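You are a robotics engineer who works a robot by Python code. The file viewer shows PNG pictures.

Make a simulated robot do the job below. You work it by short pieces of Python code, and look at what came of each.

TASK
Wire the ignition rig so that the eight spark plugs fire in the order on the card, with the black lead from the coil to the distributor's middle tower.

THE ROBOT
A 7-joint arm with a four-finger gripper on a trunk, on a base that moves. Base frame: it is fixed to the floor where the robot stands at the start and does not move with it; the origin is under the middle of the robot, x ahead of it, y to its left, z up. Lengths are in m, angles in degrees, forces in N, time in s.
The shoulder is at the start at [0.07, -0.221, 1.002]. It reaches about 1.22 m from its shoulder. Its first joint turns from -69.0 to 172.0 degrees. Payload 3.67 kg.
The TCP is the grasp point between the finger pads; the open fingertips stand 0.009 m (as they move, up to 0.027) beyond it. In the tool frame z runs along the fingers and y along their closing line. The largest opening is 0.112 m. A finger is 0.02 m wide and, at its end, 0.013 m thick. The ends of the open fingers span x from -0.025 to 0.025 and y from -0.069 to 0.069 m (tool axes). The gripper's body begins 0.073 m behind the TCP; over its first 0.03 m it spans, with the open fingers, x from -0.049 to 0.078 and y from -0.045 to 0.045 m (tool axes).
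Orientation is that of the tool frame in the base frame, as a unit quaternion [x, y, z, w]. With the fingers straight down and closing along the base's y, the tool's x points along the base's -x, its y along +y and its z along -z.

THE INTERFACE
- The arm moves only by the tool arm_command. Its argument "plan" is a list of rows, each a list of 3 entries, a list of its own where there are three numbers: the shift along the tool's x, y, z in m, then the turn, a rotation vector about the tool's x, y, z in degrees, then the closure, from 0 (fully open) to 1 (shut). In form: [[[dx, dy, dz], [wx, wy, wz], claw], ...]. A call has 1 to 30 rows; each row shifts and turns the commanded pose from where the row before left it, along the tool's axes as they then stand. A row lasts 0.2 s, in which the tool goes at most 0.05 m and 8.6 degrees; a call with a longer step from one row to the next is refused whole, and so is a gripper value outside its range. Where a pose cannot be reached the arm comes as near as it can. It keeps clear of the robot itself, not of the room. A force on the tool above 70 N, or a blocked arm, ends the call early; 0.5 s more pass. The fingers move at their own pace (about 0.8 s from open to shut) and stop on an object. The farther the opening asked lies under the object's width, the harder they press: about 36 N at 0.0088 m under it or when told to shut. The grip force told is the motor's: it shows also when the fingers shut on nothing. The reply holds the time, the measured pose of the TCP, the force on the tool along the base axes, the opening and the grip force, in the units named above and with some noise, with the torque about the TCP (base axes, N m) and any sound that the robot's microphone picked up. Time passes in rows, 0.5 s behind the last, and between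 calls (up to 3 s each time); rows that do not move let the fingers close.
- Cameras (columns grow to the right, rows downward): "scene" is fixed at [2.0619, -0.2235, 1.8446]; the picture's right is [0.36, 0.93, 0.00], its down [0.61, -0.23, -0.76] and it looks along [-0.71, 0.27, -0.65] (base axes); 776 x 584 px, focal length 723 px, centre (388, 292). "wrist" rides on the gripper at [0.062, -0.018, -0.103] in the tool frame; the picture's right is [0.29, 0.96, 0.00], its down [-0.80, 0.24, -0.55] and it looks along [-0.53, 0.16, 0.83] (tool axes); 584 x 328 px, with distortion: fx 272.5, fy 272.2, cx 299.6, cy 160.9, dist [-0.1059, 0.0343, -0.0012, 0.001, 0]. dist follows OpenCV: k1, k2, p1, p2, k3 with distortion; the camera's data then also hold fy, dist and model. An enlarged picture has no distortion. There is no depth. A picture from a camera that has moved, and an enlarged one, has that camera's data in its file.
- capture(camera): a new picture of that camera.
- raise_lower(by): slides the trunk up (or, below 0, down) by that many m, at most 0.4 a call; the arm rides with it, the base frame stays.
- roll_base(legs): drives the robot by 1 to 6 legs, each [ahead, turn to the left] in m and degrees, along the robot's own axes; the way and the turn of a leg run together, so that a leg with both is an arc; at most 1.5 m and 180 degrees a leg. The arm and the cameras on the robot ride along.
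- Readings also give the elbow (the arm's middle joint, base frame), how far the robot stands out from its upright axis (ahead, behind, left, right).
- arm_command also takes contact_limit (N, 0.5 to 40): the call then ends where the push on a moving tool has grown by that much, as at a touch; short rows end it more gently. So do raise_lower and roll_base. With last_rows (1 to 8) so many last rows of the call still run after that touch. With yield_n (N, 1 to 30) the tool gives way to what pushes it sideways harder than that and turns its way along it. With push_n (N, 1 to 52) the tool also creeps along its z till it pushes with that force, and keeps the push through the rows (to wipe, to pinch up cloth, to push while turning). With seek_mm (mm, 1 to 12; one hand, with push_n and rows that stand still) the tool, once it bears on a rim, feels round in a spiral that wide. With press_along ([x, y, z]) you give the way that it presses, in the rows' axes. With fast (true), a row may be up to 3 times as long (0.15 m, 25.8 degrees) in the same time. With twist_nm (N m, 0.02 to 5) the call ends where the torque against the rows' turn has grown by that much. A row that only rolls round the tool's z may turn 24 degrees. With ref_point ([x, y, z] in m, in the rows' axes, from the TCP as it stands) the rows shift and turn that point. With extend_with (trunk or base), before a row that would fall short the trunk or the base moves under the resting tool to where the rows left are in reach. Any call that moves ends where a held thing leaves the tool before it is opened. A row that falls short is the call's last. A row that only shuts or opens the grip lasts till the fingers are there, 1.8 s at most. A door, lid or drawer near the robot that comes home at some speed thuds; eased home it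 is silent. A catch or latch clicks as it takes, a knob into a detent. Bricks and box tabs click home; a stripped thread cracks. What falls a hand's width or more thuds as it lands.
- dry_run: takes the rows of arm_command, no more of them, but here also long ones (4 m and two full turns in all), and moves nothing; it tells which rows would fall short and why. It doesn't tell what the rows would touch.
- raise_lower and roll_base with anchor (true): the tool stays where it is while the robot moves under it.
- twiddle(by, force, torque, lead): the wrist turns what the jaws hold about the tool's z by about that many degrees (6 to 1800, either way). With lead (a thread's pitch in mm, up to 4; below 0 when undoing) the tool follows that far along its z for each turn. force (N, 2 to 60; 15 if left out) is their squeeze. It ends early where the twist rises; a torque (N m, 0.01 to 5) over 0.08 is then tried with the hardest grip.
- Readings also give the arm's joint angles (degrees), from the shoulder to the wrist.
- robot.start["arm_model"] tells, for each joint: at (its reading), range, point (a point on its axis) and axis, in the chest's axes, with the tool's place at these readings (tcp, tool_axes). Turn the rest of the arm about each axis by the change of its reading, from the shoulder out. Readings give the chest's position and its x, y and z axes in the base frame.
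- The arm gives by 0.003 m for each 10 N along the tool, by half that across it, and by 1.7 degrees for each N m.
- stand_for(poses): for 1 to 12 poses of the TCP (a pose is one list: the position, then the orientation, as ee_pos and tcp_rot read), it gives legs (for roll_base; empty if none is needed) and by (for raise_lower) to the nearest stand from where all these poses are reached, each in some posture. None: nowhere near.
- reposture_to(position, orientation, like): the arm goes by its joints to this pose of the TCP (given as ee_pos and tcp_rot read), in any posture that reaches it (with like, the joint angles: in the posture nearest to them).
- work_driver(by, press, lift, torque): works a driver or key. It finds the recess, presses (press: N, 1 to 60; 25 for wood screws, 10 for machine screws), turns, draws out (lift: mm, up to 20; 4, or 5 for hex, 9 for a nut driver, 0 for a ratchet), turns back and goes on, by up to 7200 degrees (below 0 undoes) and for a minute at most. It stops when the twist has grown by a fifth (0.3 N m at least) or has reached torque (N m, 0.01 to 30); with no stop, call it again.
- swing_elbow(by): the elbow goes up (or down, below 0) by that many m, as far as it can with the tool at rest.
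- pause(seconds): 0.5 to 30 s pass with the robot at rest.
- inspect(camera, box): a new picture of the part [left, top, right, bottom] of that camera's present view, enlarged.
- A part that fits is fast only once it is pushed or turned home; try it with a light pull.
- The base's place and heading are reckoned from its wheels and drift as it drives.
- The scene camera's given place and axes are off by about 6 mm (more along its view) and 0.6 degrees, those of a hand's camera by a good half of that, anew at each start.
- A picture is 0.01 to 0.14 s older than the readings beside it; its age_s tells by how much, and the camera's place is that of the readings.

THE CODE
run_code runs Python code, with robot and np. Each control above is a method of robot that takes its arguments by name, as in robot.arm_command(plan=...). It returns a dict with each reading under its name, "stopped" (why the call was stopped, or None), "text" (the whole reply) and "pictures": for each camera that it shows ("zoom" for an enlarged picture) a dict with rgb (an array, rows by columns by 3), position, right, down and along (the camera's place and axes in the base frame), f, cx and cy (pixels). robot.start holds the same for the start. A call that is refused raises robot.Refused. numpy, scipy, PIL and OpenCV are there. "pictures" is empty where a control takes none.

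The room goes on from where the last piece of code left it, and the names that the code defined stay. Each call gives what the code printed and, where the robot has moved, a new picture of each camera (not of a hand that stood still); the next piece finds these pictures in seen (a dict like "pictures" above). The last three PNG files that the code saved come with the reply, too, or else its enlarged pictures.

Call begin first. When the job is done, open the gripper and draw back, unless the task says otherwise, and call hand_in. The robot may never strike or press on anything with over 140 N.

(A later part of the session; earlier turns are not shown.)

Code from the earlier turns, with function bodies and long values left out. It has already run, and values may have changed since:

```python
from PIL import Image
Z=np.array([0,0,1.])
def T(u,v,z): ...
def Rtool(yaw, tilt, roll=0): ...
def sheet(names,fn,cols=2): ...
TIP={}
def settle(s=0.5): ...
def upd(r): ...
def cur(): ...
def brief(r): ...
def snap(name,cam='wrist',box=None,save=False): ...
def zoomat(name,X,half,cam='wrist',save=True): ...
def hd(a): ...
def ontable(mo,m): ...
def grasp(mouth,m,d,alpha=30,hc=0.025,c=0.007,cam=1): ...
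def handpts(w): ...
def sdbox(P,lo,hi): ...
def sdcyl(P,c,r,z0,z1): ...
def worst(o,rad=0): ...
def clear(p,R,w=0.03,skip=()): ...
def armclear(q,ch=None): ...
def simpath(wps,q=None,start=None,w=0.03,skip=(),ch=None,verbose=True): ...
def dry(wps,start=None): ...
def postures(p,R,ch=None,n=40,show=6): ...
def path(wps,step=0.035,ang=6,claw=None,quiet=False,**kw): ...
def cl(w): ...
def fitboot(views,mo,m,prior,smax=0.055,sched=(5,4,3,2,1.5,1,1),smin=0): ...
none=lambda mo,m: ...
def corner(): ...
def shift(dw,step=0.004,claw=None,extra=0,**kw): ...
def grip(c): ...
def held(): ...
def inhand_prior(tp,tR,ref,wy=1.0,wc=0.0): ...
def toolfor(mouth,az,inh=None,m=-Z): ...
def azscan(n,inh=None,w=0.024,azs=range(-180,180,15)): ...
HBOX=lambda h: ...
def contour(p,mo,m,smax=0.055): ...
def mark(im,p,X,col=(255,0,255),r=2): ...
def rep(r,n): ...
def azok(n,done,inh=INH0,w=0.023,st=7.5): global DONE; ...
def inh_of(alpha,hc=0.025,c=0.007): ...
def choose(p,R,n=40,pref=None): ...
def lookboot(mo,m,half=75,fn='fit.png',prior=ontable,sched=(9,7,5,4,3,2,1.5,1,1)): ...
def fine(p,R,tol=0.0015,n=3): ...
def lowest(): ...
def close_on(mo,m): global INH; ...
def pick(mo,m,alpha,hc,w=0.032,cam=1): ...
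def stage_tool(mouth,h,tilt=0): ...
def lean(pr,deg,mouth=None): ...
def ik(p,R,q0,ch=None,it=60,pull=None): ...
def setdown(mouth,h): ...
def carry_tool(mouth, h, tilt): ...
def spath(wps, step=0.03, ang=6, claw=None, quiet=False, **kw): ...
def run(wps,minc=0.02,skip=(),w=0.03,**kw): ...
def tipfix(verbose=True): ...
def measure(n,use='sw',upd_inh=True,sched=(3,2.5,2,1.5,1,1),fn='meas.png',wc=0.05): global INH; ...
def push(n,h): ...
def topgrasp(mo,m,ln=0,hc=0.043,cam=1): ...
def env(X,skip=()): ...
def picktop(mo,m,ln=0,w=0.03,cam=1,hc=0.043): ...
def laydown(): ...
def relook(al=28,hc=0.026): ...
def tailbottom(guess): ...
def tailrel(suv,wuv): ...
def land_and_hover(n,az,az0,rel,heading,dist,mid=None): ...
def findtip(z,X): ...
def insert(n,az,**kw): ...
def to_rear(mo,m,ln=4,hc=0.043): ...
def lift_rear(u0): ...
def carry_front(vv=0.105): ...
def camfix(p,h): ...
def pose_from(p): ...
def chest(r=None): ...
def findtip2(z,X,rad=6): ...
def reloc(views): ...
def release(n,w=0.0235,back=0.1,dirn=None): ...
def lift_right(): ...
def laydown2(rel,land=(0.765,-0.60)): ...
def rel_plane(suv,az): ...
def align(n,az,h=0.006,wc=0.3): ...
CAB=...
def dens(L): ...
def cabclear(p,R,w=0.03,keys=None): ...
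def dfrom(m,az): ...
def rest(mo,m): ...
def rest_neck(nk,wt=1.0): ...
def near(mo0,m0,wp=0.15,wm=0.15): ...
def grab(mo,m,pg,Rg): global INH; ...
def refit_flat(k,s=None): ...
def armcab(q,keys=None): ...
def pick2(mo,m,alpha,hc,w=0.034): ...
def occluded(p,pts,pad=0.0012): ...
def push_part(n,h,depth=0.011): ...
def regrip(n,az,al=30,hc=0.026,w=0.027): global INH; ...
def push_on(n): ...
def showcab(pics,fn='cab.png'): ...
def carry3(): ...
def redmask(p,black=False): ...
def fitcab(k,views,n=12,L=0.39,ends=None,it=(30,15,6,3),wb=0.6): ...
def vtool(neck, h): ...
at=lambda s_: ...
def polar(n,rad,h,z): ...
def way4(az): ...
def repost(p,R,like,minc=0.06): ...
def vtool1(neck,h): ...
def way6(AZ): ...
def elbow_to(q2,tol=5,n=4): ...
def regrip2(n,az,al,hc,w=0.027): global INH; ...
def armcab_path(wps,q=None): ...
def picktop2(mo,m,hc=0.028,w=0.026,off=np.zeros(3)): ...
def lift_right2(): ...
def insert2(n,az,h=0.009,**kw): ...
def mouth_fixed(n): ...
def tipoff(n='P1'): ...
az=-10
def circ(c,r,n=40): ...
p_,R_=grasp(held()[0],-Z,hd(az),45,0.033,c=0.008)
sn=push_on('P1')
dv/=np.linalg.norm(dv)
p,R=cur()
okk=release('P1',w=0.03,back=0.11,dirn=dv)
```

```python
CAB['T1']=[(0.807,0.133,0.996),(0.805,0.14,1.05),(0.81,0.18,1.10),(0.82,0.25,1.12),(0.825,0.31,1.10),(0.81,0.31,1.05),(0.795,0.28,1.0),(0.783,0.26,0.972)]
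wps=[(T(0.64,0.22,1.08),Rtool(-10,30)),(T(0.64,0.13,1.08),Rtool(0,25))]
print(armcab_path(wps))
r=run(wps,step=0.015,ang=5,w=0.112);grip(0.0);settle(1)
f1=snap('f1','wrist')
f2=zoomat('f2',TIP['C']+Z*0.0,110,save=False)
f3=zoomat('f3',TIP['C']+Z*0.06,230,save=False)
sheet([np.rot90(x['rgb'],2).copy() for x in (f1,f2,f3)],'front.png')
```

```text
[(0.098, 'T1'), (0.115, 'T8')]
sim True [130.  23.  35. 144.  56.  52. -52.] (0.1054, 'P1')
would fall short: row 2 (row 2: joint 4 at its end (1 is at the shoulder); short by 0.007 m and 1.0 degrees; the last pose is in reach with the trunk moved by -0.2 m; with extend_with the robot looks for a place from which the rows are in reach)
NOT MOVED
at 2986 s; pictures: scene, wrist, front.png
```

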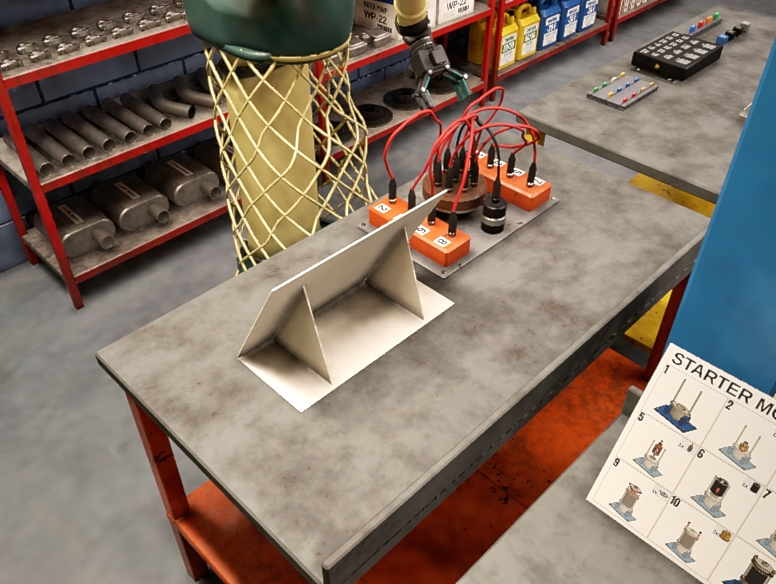

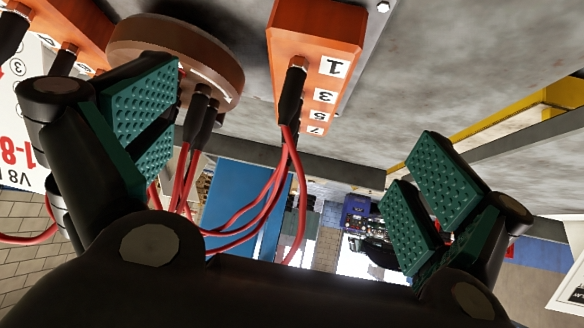

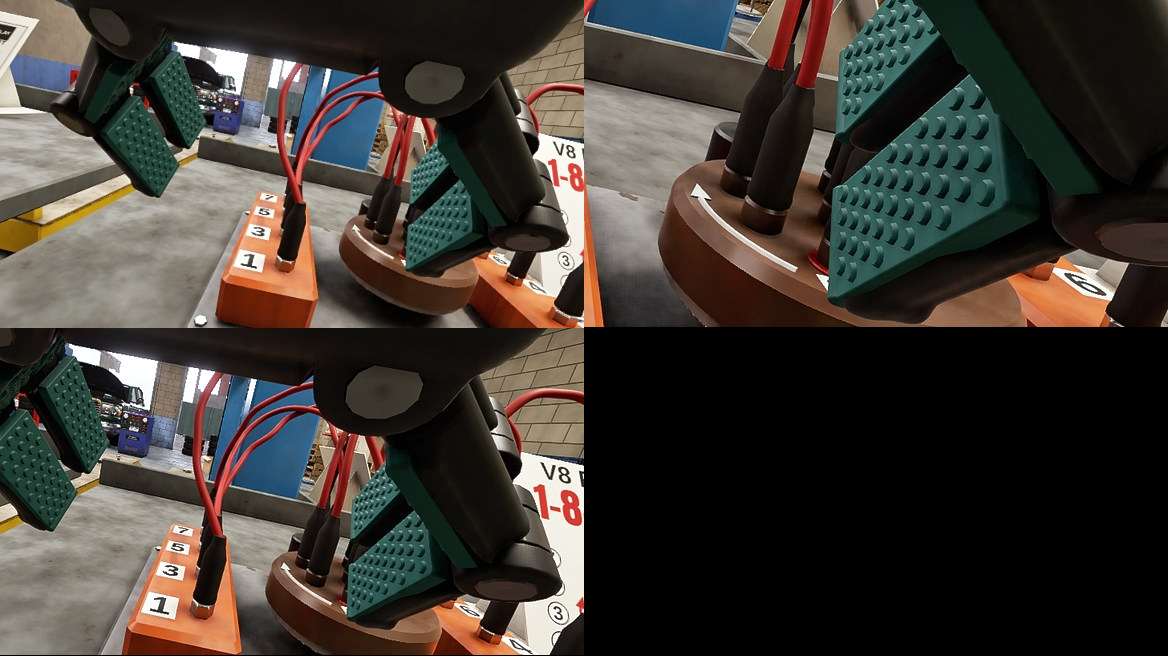

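```python
r=upd(robot.roll_base(legs=[[-0.10,0]]));brief(r)
wps=[(T(0.62,0.22,1.08),Rtool(-10,30)),(T(0.63,0.12,1.10),Rtool(0,22))]
print(armcab_path(wps))
r=run(wps,step=0.015,ang=5,w=0.112);settle(1)
f1=snap('f1','wrist')
f2=zoomat('f2',TIP['C']+Z*0.0,80,save=False)
f3=zoomat('f3',TIP['C']+Z*0.06,170,save=False)
sheet([np.rot90(x['rgb'],2).copy() for x in (f1,f2,f3)],'front.png')
```

```text
t 2987.5 T [0.5725 0.274  1.0173] F [0.0, 0.1, -0.5] op 0.1114 gf 0.0 q [116.5, -3.9, 42.8, 131.1, 51.3, 75.7, -23.6] stop None []
[(0.158, 'T1'), (0.121, 'T8')]
sim True [133.  24.  33. 133.  70.  43. -72.] (0.1515, 'P1')
every row is in reach
t 2992.0 T [0.6311 0.1193 1.1005] F [-0.7, 0.6, -1.0] op 0.1114 gf 0.0 q [133.2, 23.9, 33.4, 132.6, 70.0, 43.1, -71.6] stop None []
   err mm [ 1.3 -0.2  0.5] elbow [ 0.47 -0.19  1.67] lean [0.0002, 0.0]
at 2993 s; pictures: scene, wrist, front.png
```

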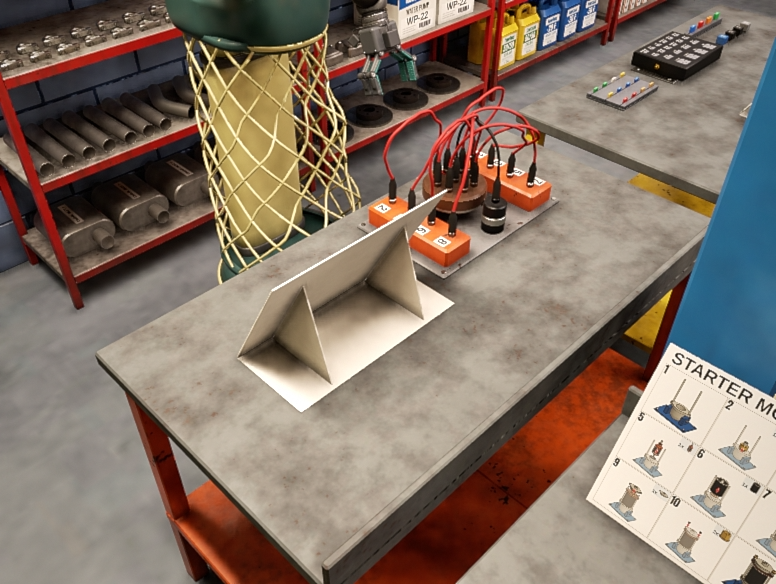

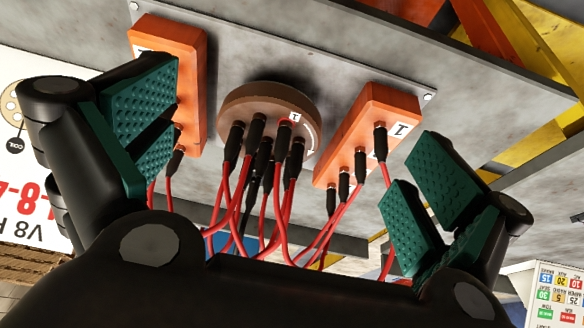

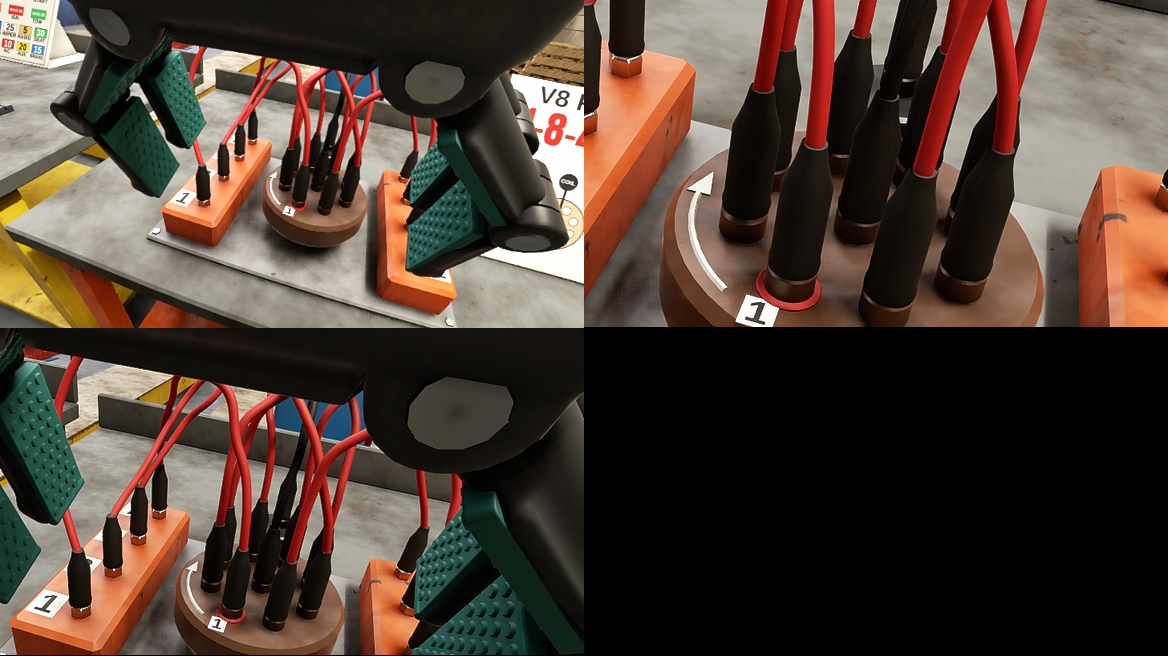

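```python
wps=[(T(0.63,0.12,1.27),Rtool(0,15))]
r=run(wps,step=0.02,ang=5,w=0.112);settle(1)
f4=zoomat('f4',T(0.87,0.115,1.0),150,save=False)
wps=[(T(0.80,0.11,1.36),Rtool(0,-12))]
print(armcab_path(wps))
r=run(wps,step=0.02,ang=5,w=0.112);settle(1)
f5=zoomat('f5',T(0.88,0.115,1.0),170,save=False)
for n,x in (('f4',f4),('f5',f5)):
    Image.fromarray(np.rot90(x['rgb'],2).copy()).resize((1168,654),Image.BICUBIC).save(n+'.png')
```

```text
sim True [ 148.   29.   40.  127.  110.   51. -105.] (0.1886, 'T8')
every row is in reach
t 2996.3 T [0.6296 0.1203 1.2699] F [-0.2, -1.0, -0.1] op 0.1114 gf 0.0 q [147.2, 30.4, 40.9, 127.6, 108.8, 51.8, -104.3] stop None []
   err mm [-0.5  0.2 -0.1] elbow [ 0.37 -0.24  1.73] lean [0.0005, -0.0005]
[(0.178, 'T8')]
sim True [ 132.   24.   49.   84.  139.   86. -139.] (0.2918, 'T8')
every row is in reach
t 3000.7 T [0.7996 0.1092 1.3588] F [0.5, 0.7, -0.9] op 0.1114 gf 0.0 q [131.3, 24.8, 49.8, 84.7, 137.7, 86.3, -138.4] stop None []
   err mm [-0.1 -0.9 -1.2] elbow [ 0.47 -0.19  1.66] lean [0.0005, -0.0001]
at 3002 s; pictures: scene, wrist, f4.png, f5.png
```

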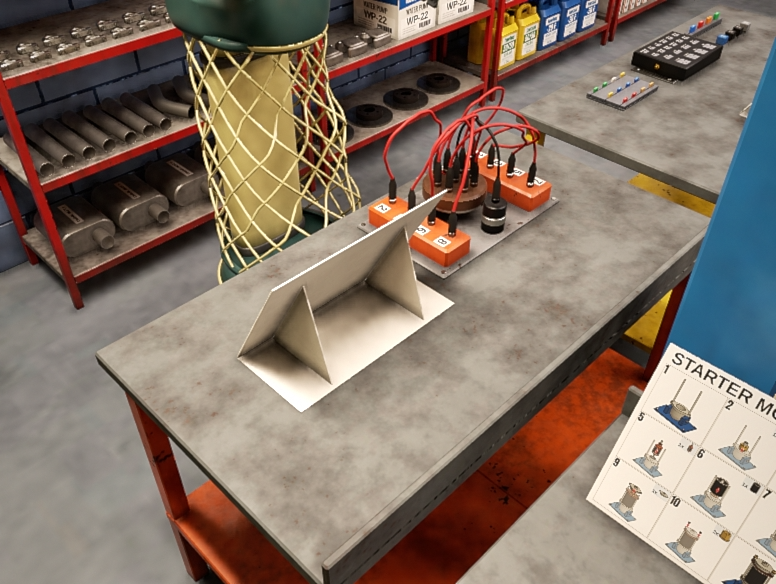

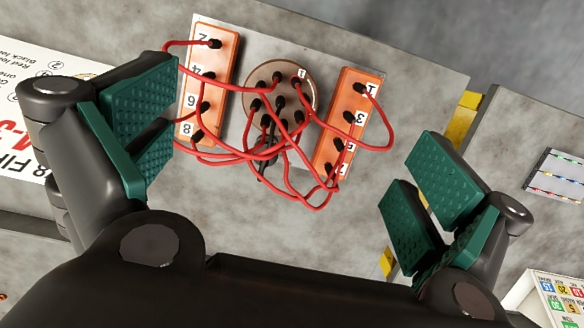

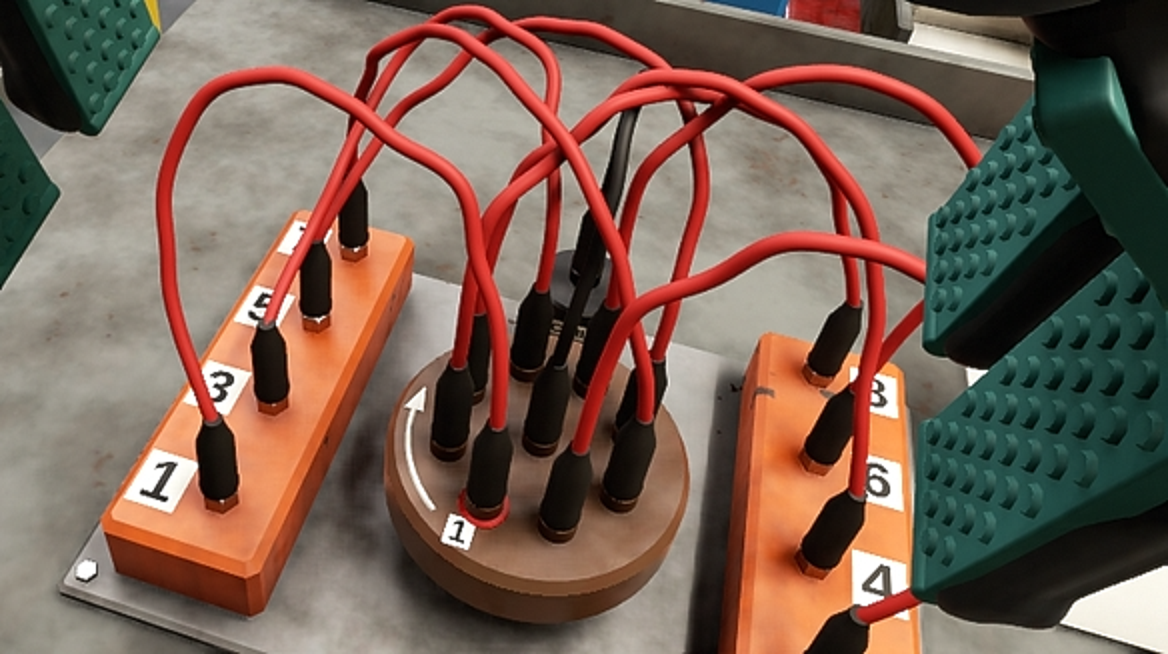

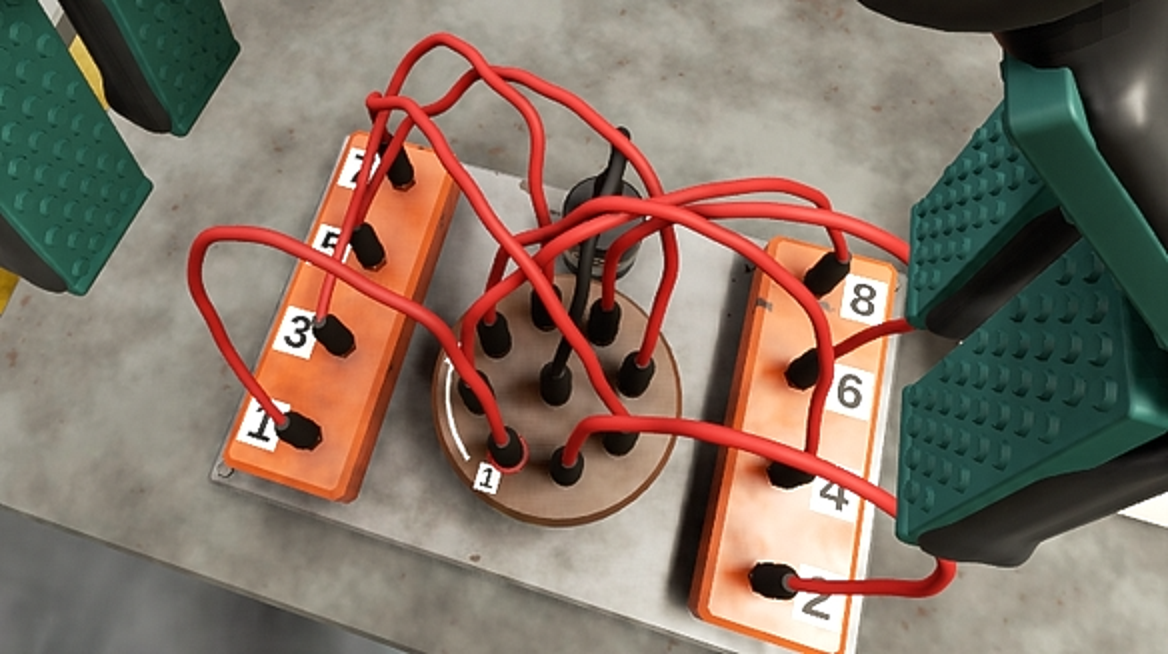

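```python
for k in ('T2','T3'): print(k,[tuple(float(c) for c in v) for v in CAB[k]])
g1=zoomat('g1',T(0.86,0.12,1.10),55,save=False)
Image.fromarray(np.rot90(g1['rgb'],2).copy()).resize((1168,654),Image.BICUBIC).save('g1.png')
g2=snap('g2','scene',[420,85,530,168],save=True)
```

```text
T2 [(0.833, 0.158, 0.996), (0.838, 0.159, 1.027), (0.847, 0.156, 1.058), (0.861, 0.147, 1.085), (0.876, 0.13, 1.109), (0.898, 0.109, 1.122), (0.914, 0.084, 1.113), (0.93, 0.061, 1.098), (0.947, 0.04, 1.081), (0.956, 0.018, 1.058), (0.962, 0.001, 1.031), (0.966, -0.015, 1.002), (0.968, -0.03, 0.972)]
T3 [(0.869, 0.158, 0.996), (0.875, 0.157, 1.03), (0.883, 0.153, 1.063), (0.877, 0.149, 1.097), (0.884, 0.124, 1.116), (0.905, 0.102, 1.125), (0.91, 0.068, 1.126), (0.894, 0.044, 1.109), (0.877, 0.032, 1.082), (0.865, 0.024, 1.052), (0.861, 0.005, 1.024), (0.857, -0.019, 1.001), (0.844, -0.03, 0.972)]
at 3002 s; pictures: g1.png, g2.png
```

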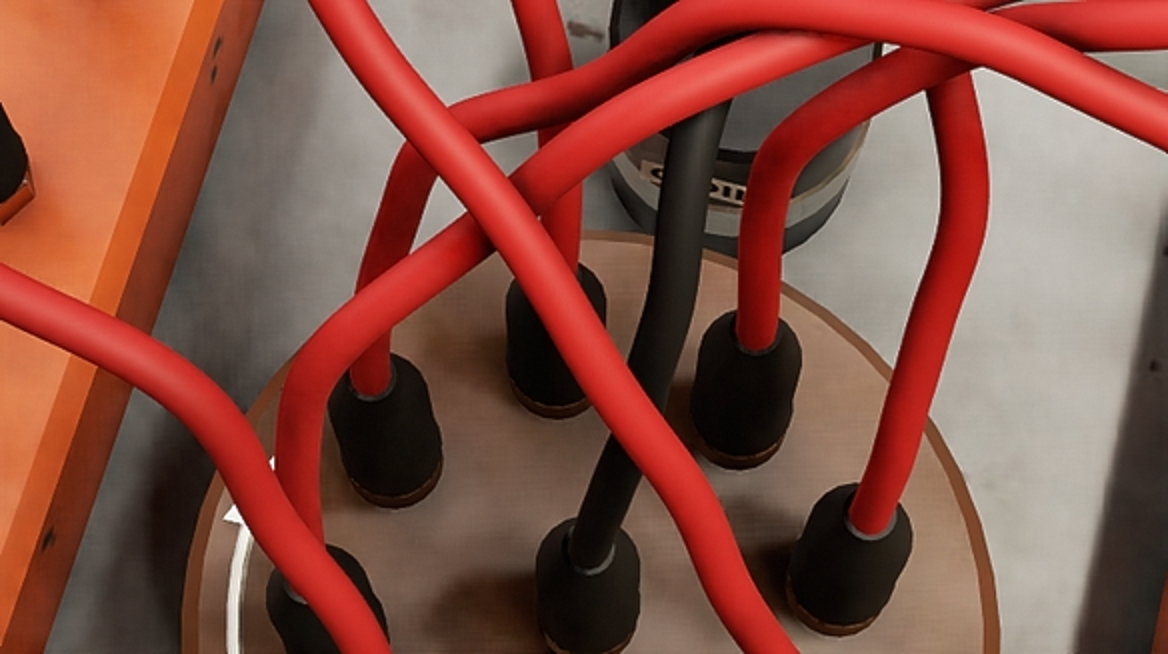

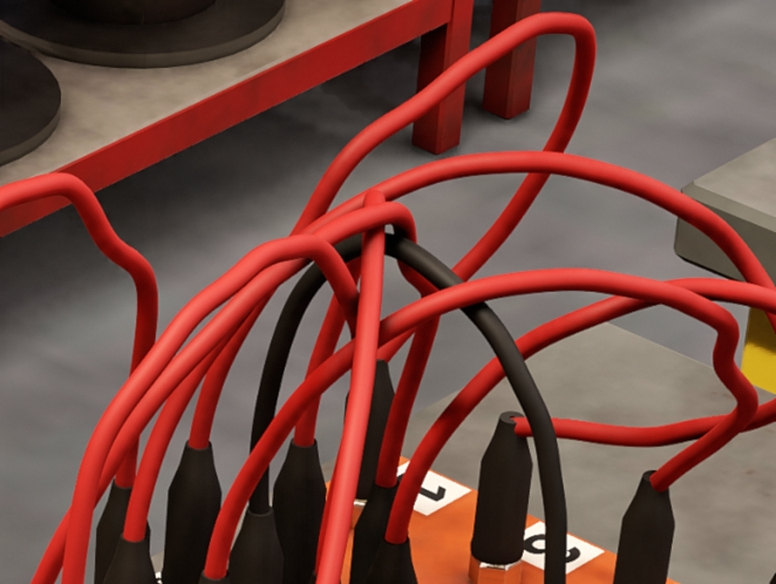

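```python
g1=zoomat('g1',T(0.94,0.235,1.04),70,save=False)
Image.fromarray(np.rot90(g1['rgb'],2).copy()).resize((1168,654),Image.BICUBIC).save('g1.png')
wps=[(T(0.68,0.0,1.30),Rtool(0,10)),(T(0.62,-0.15,1.20),Rtool(-15,30))]
print(armcab_path(wps))
r=run(wps,step=0.02,ang=5,w=0.112);settle(1)
f6=zoomat('f6',T(0.95,-0.35,0.98),150,save=False)
Image.fromarray(np.rot90(f6['rgb'],2).copy()).resize((1168,654),Image.BICUBIC).save('f6.png')
```

```text
[(0.173, 'T8'), (0.16, 'T8')]
sim True [159.  62.  15. 137.  70.  59. -95.] (0.2471, 'P2')
every row is in reach
t 3007.1 T [ 0.6198 -0.1499  1.1999] F [-0.1, -0.4, -0.1] op 0.1114 gf 0.0 q [159.3, 62.1, 15.5, 137.5, 70.2, 59.7, -94.7] stop None []
   err mm [-0.3  0.  -0.1] elbow [ 0.23 -0.46  1.58] lean [0.0004, -0.0004]
at 3008 s; pictures: scene, wrist, g1.png, f6.png
```

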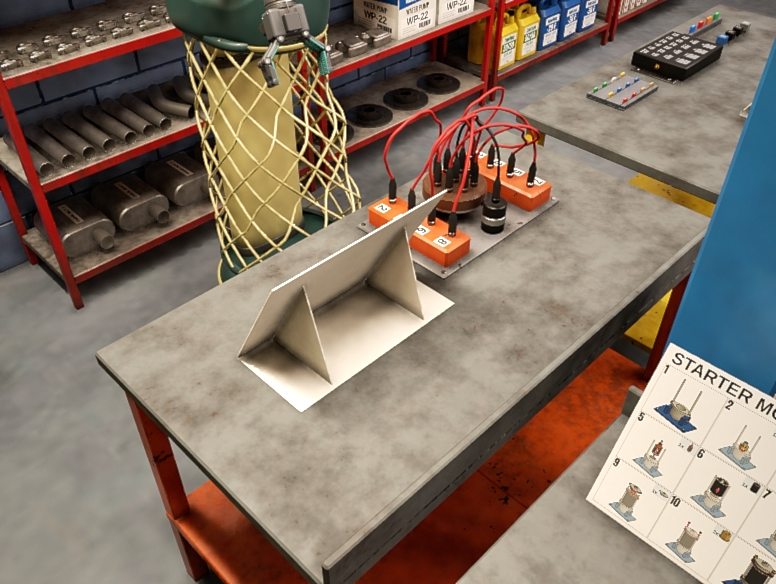

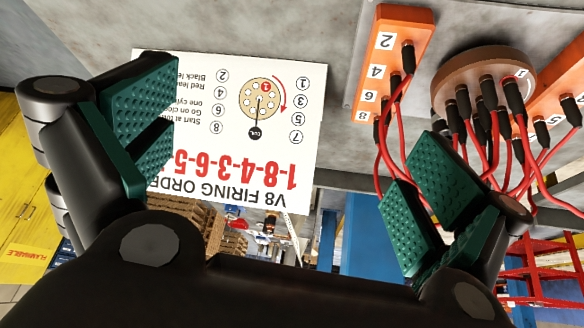

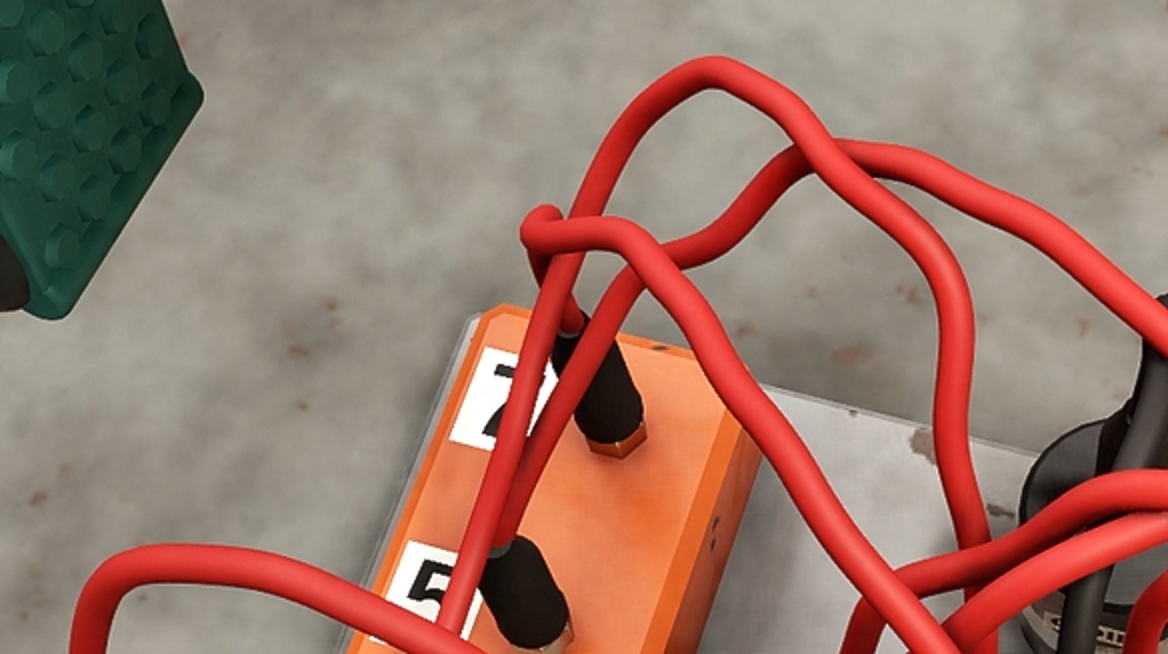

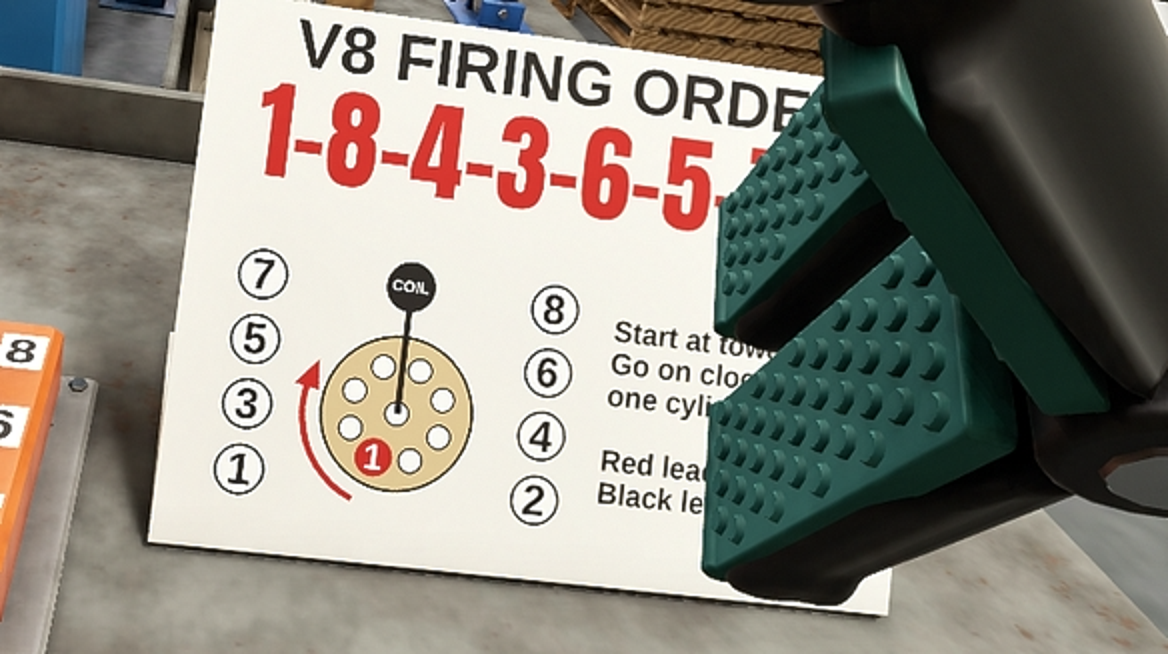

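```python
r=run([(T(0.62,-0.22,1.20),Rtool(-32,30))],step=0.02,ang=5,w=0.112);settle(1)
f6=zoomat('f6',T(0.95,-0.38,0.98),140,save=False)
Image.fromarray(np.rot90(f6['rgb'],2).copy()).save('f6.png')
wps=[(T(0.66,-0.20,1.14),Rtool(20,28)),(T(0.70,-0.19,1.08),Rtool(50,32))]
print(armcab_path(wps))
r=run(wps,step=0.015,ang=5,w=0.112);settle(1)
f7=zoomat('f7',T(0.86,0.02,0.95),120,save=False)
Image.fromarray(np.rot90(f7['rgb'],2).copy()).resize((1168,654),Image.BICUBIC).save('f7.png')
g2=snap('g2','scene',[415,135,555,240],save=True)
```

```text
sim True [164.  65.  11. 134.  70.  67. -87.] (0.2517, 'P2')
every row is in reach
t 3011.1 T [ 0.6193 -0.2198  1.2019] F [-0.1, 0.7, 0.1] op 0.1114 gf 0.1 q [164.3, 65.6, 10.1, 134.3, 70.6, 67.0, -87.1] stop None []
   err mm [-0.8 -0.1  1.9] elbow [ 0.2  -0.47  1.56] lean [0.0005, -0.0007]
[(0.159, 'T8'), (0.12, 'T8')]
sim False [ 140.   21.  -20.  115.   67.  -32. -140.] (0.1698, 'P2')
every row is in reach
t 3020.2 T [ 0.7011 -0.191   1.0795] F [-0.4, 0.9, -0.6] op 0.1114 gf 0.1 q [146.1, 41.8, -7.6, 114.9, 12.3, -15.6, -94.5] stop None []
   err mm [ 1.4 -0.5 -0.5] elbow [ 0.35 -0.35  1.66] lean [0.0005, -0.0006]
at 3021 s; pictures: scene, wrist, f6.png, f7.png, g2.png
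```

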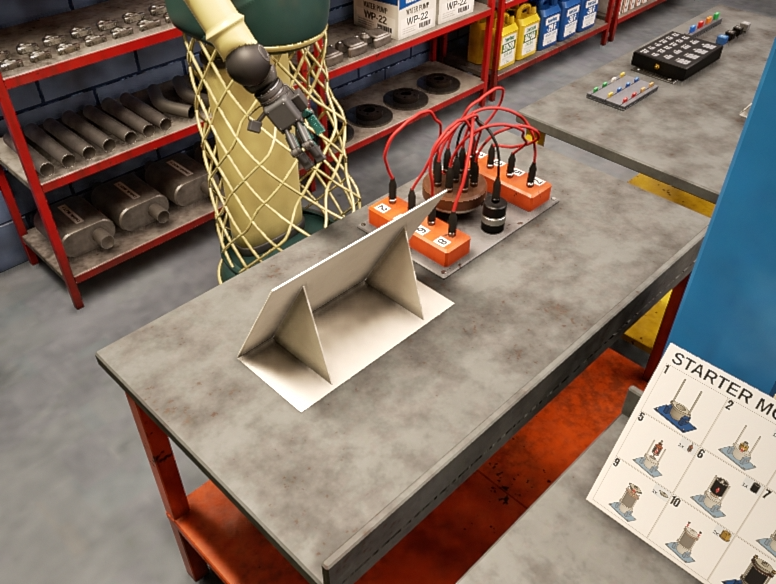

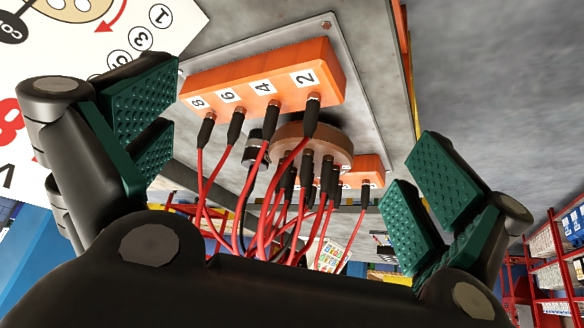

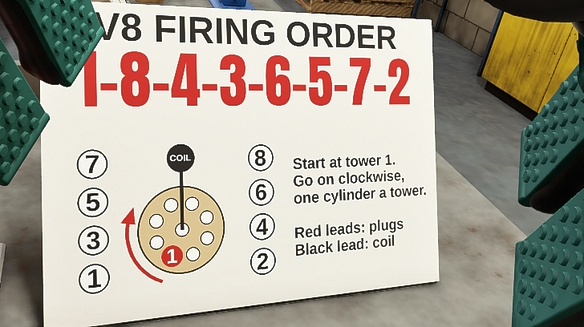

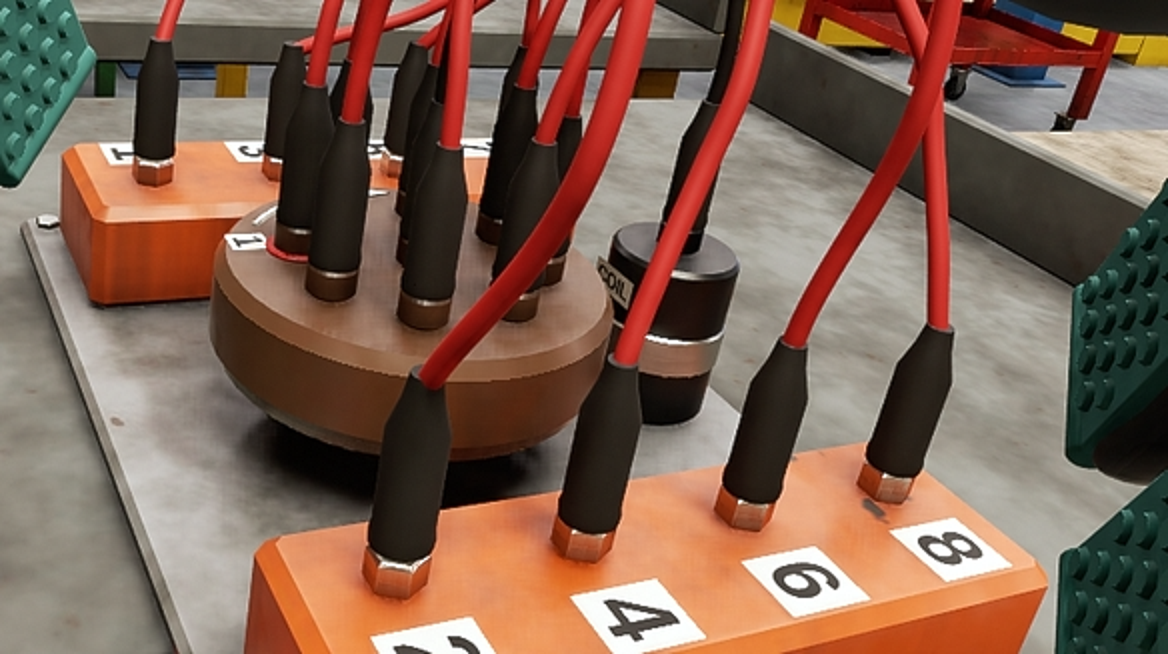

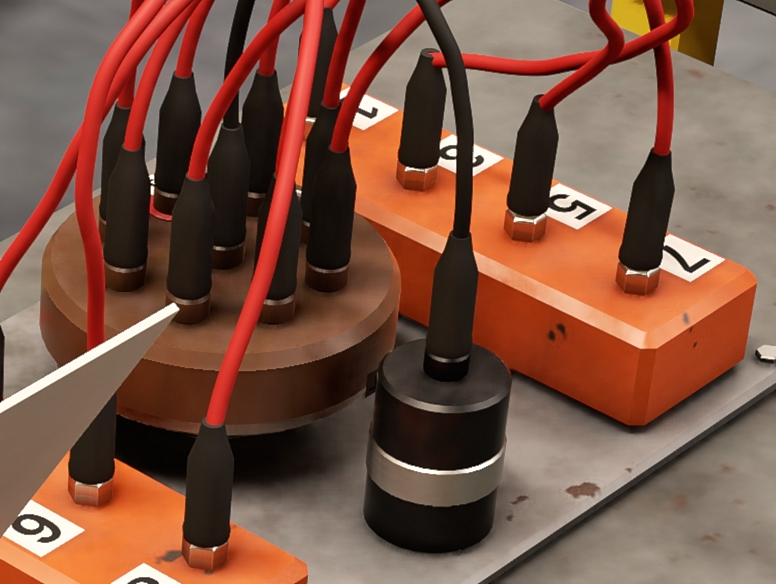

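```python
p,R=cur()
r=run([(T(0.58,-0.26,1.22),R)],step=0.015,ang=4,w=0.112);r=settle(2);print(r['opening'],r['mean force'],min(cabclear(*cur(),0.112).values()))
snap('s2','scene',[360,70,620,265],save=True)
```

```text
sim True [ 170.   30.  -32.  124.   25.  -31. -110.] (0.2013, 'P2')
every row is in reach
t 3025.3 T [ 0.5793 -0.2595  1.2197] F [0.1, -0.2, 0.8] op 0.1114 gf 0.0 q [169.7, 29.9, -32.3, 124.3, 26.3, -31.5, -111.4] stop None []
   err mm [-0.9  0.1 -0.3] elbow [ 0.21 -0.28  1.78] lean [0.0001, -0.0004]
0.1114 [-0.03, 0.05, 0.14] 0.294
at 3027 s; pictures: scene, wrist, s2.png
```

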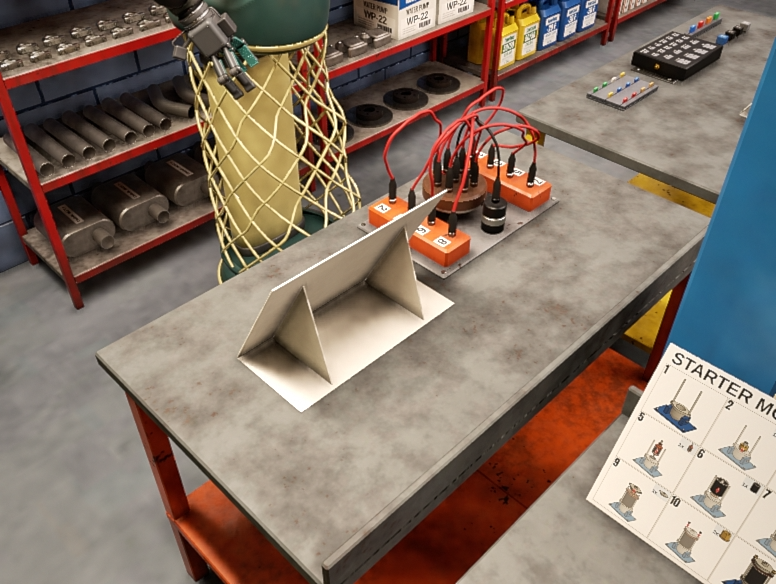

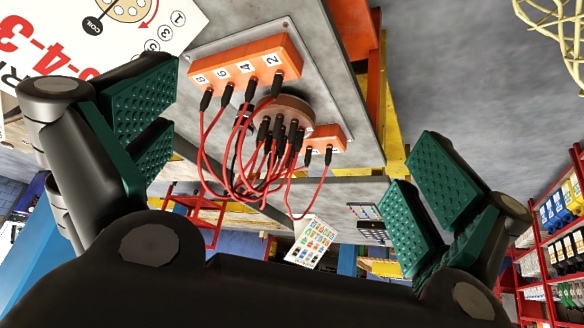

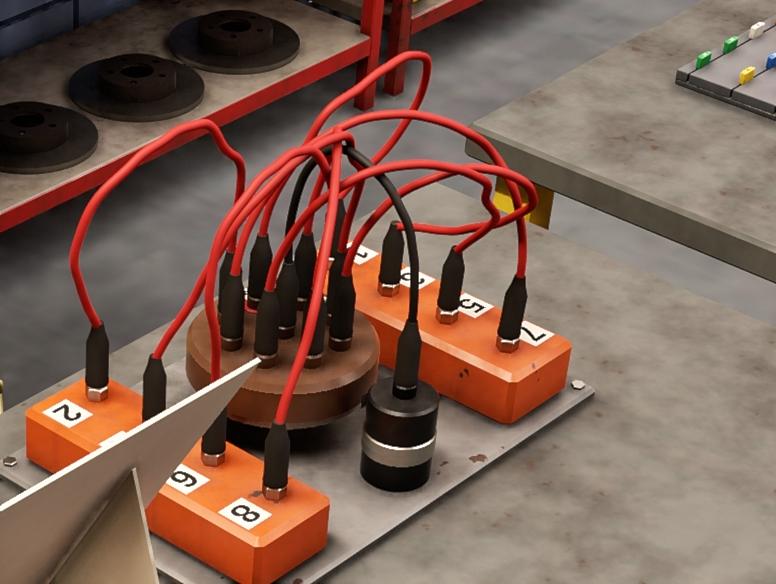

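Request:
hand_in()

```text
Handed in.
```

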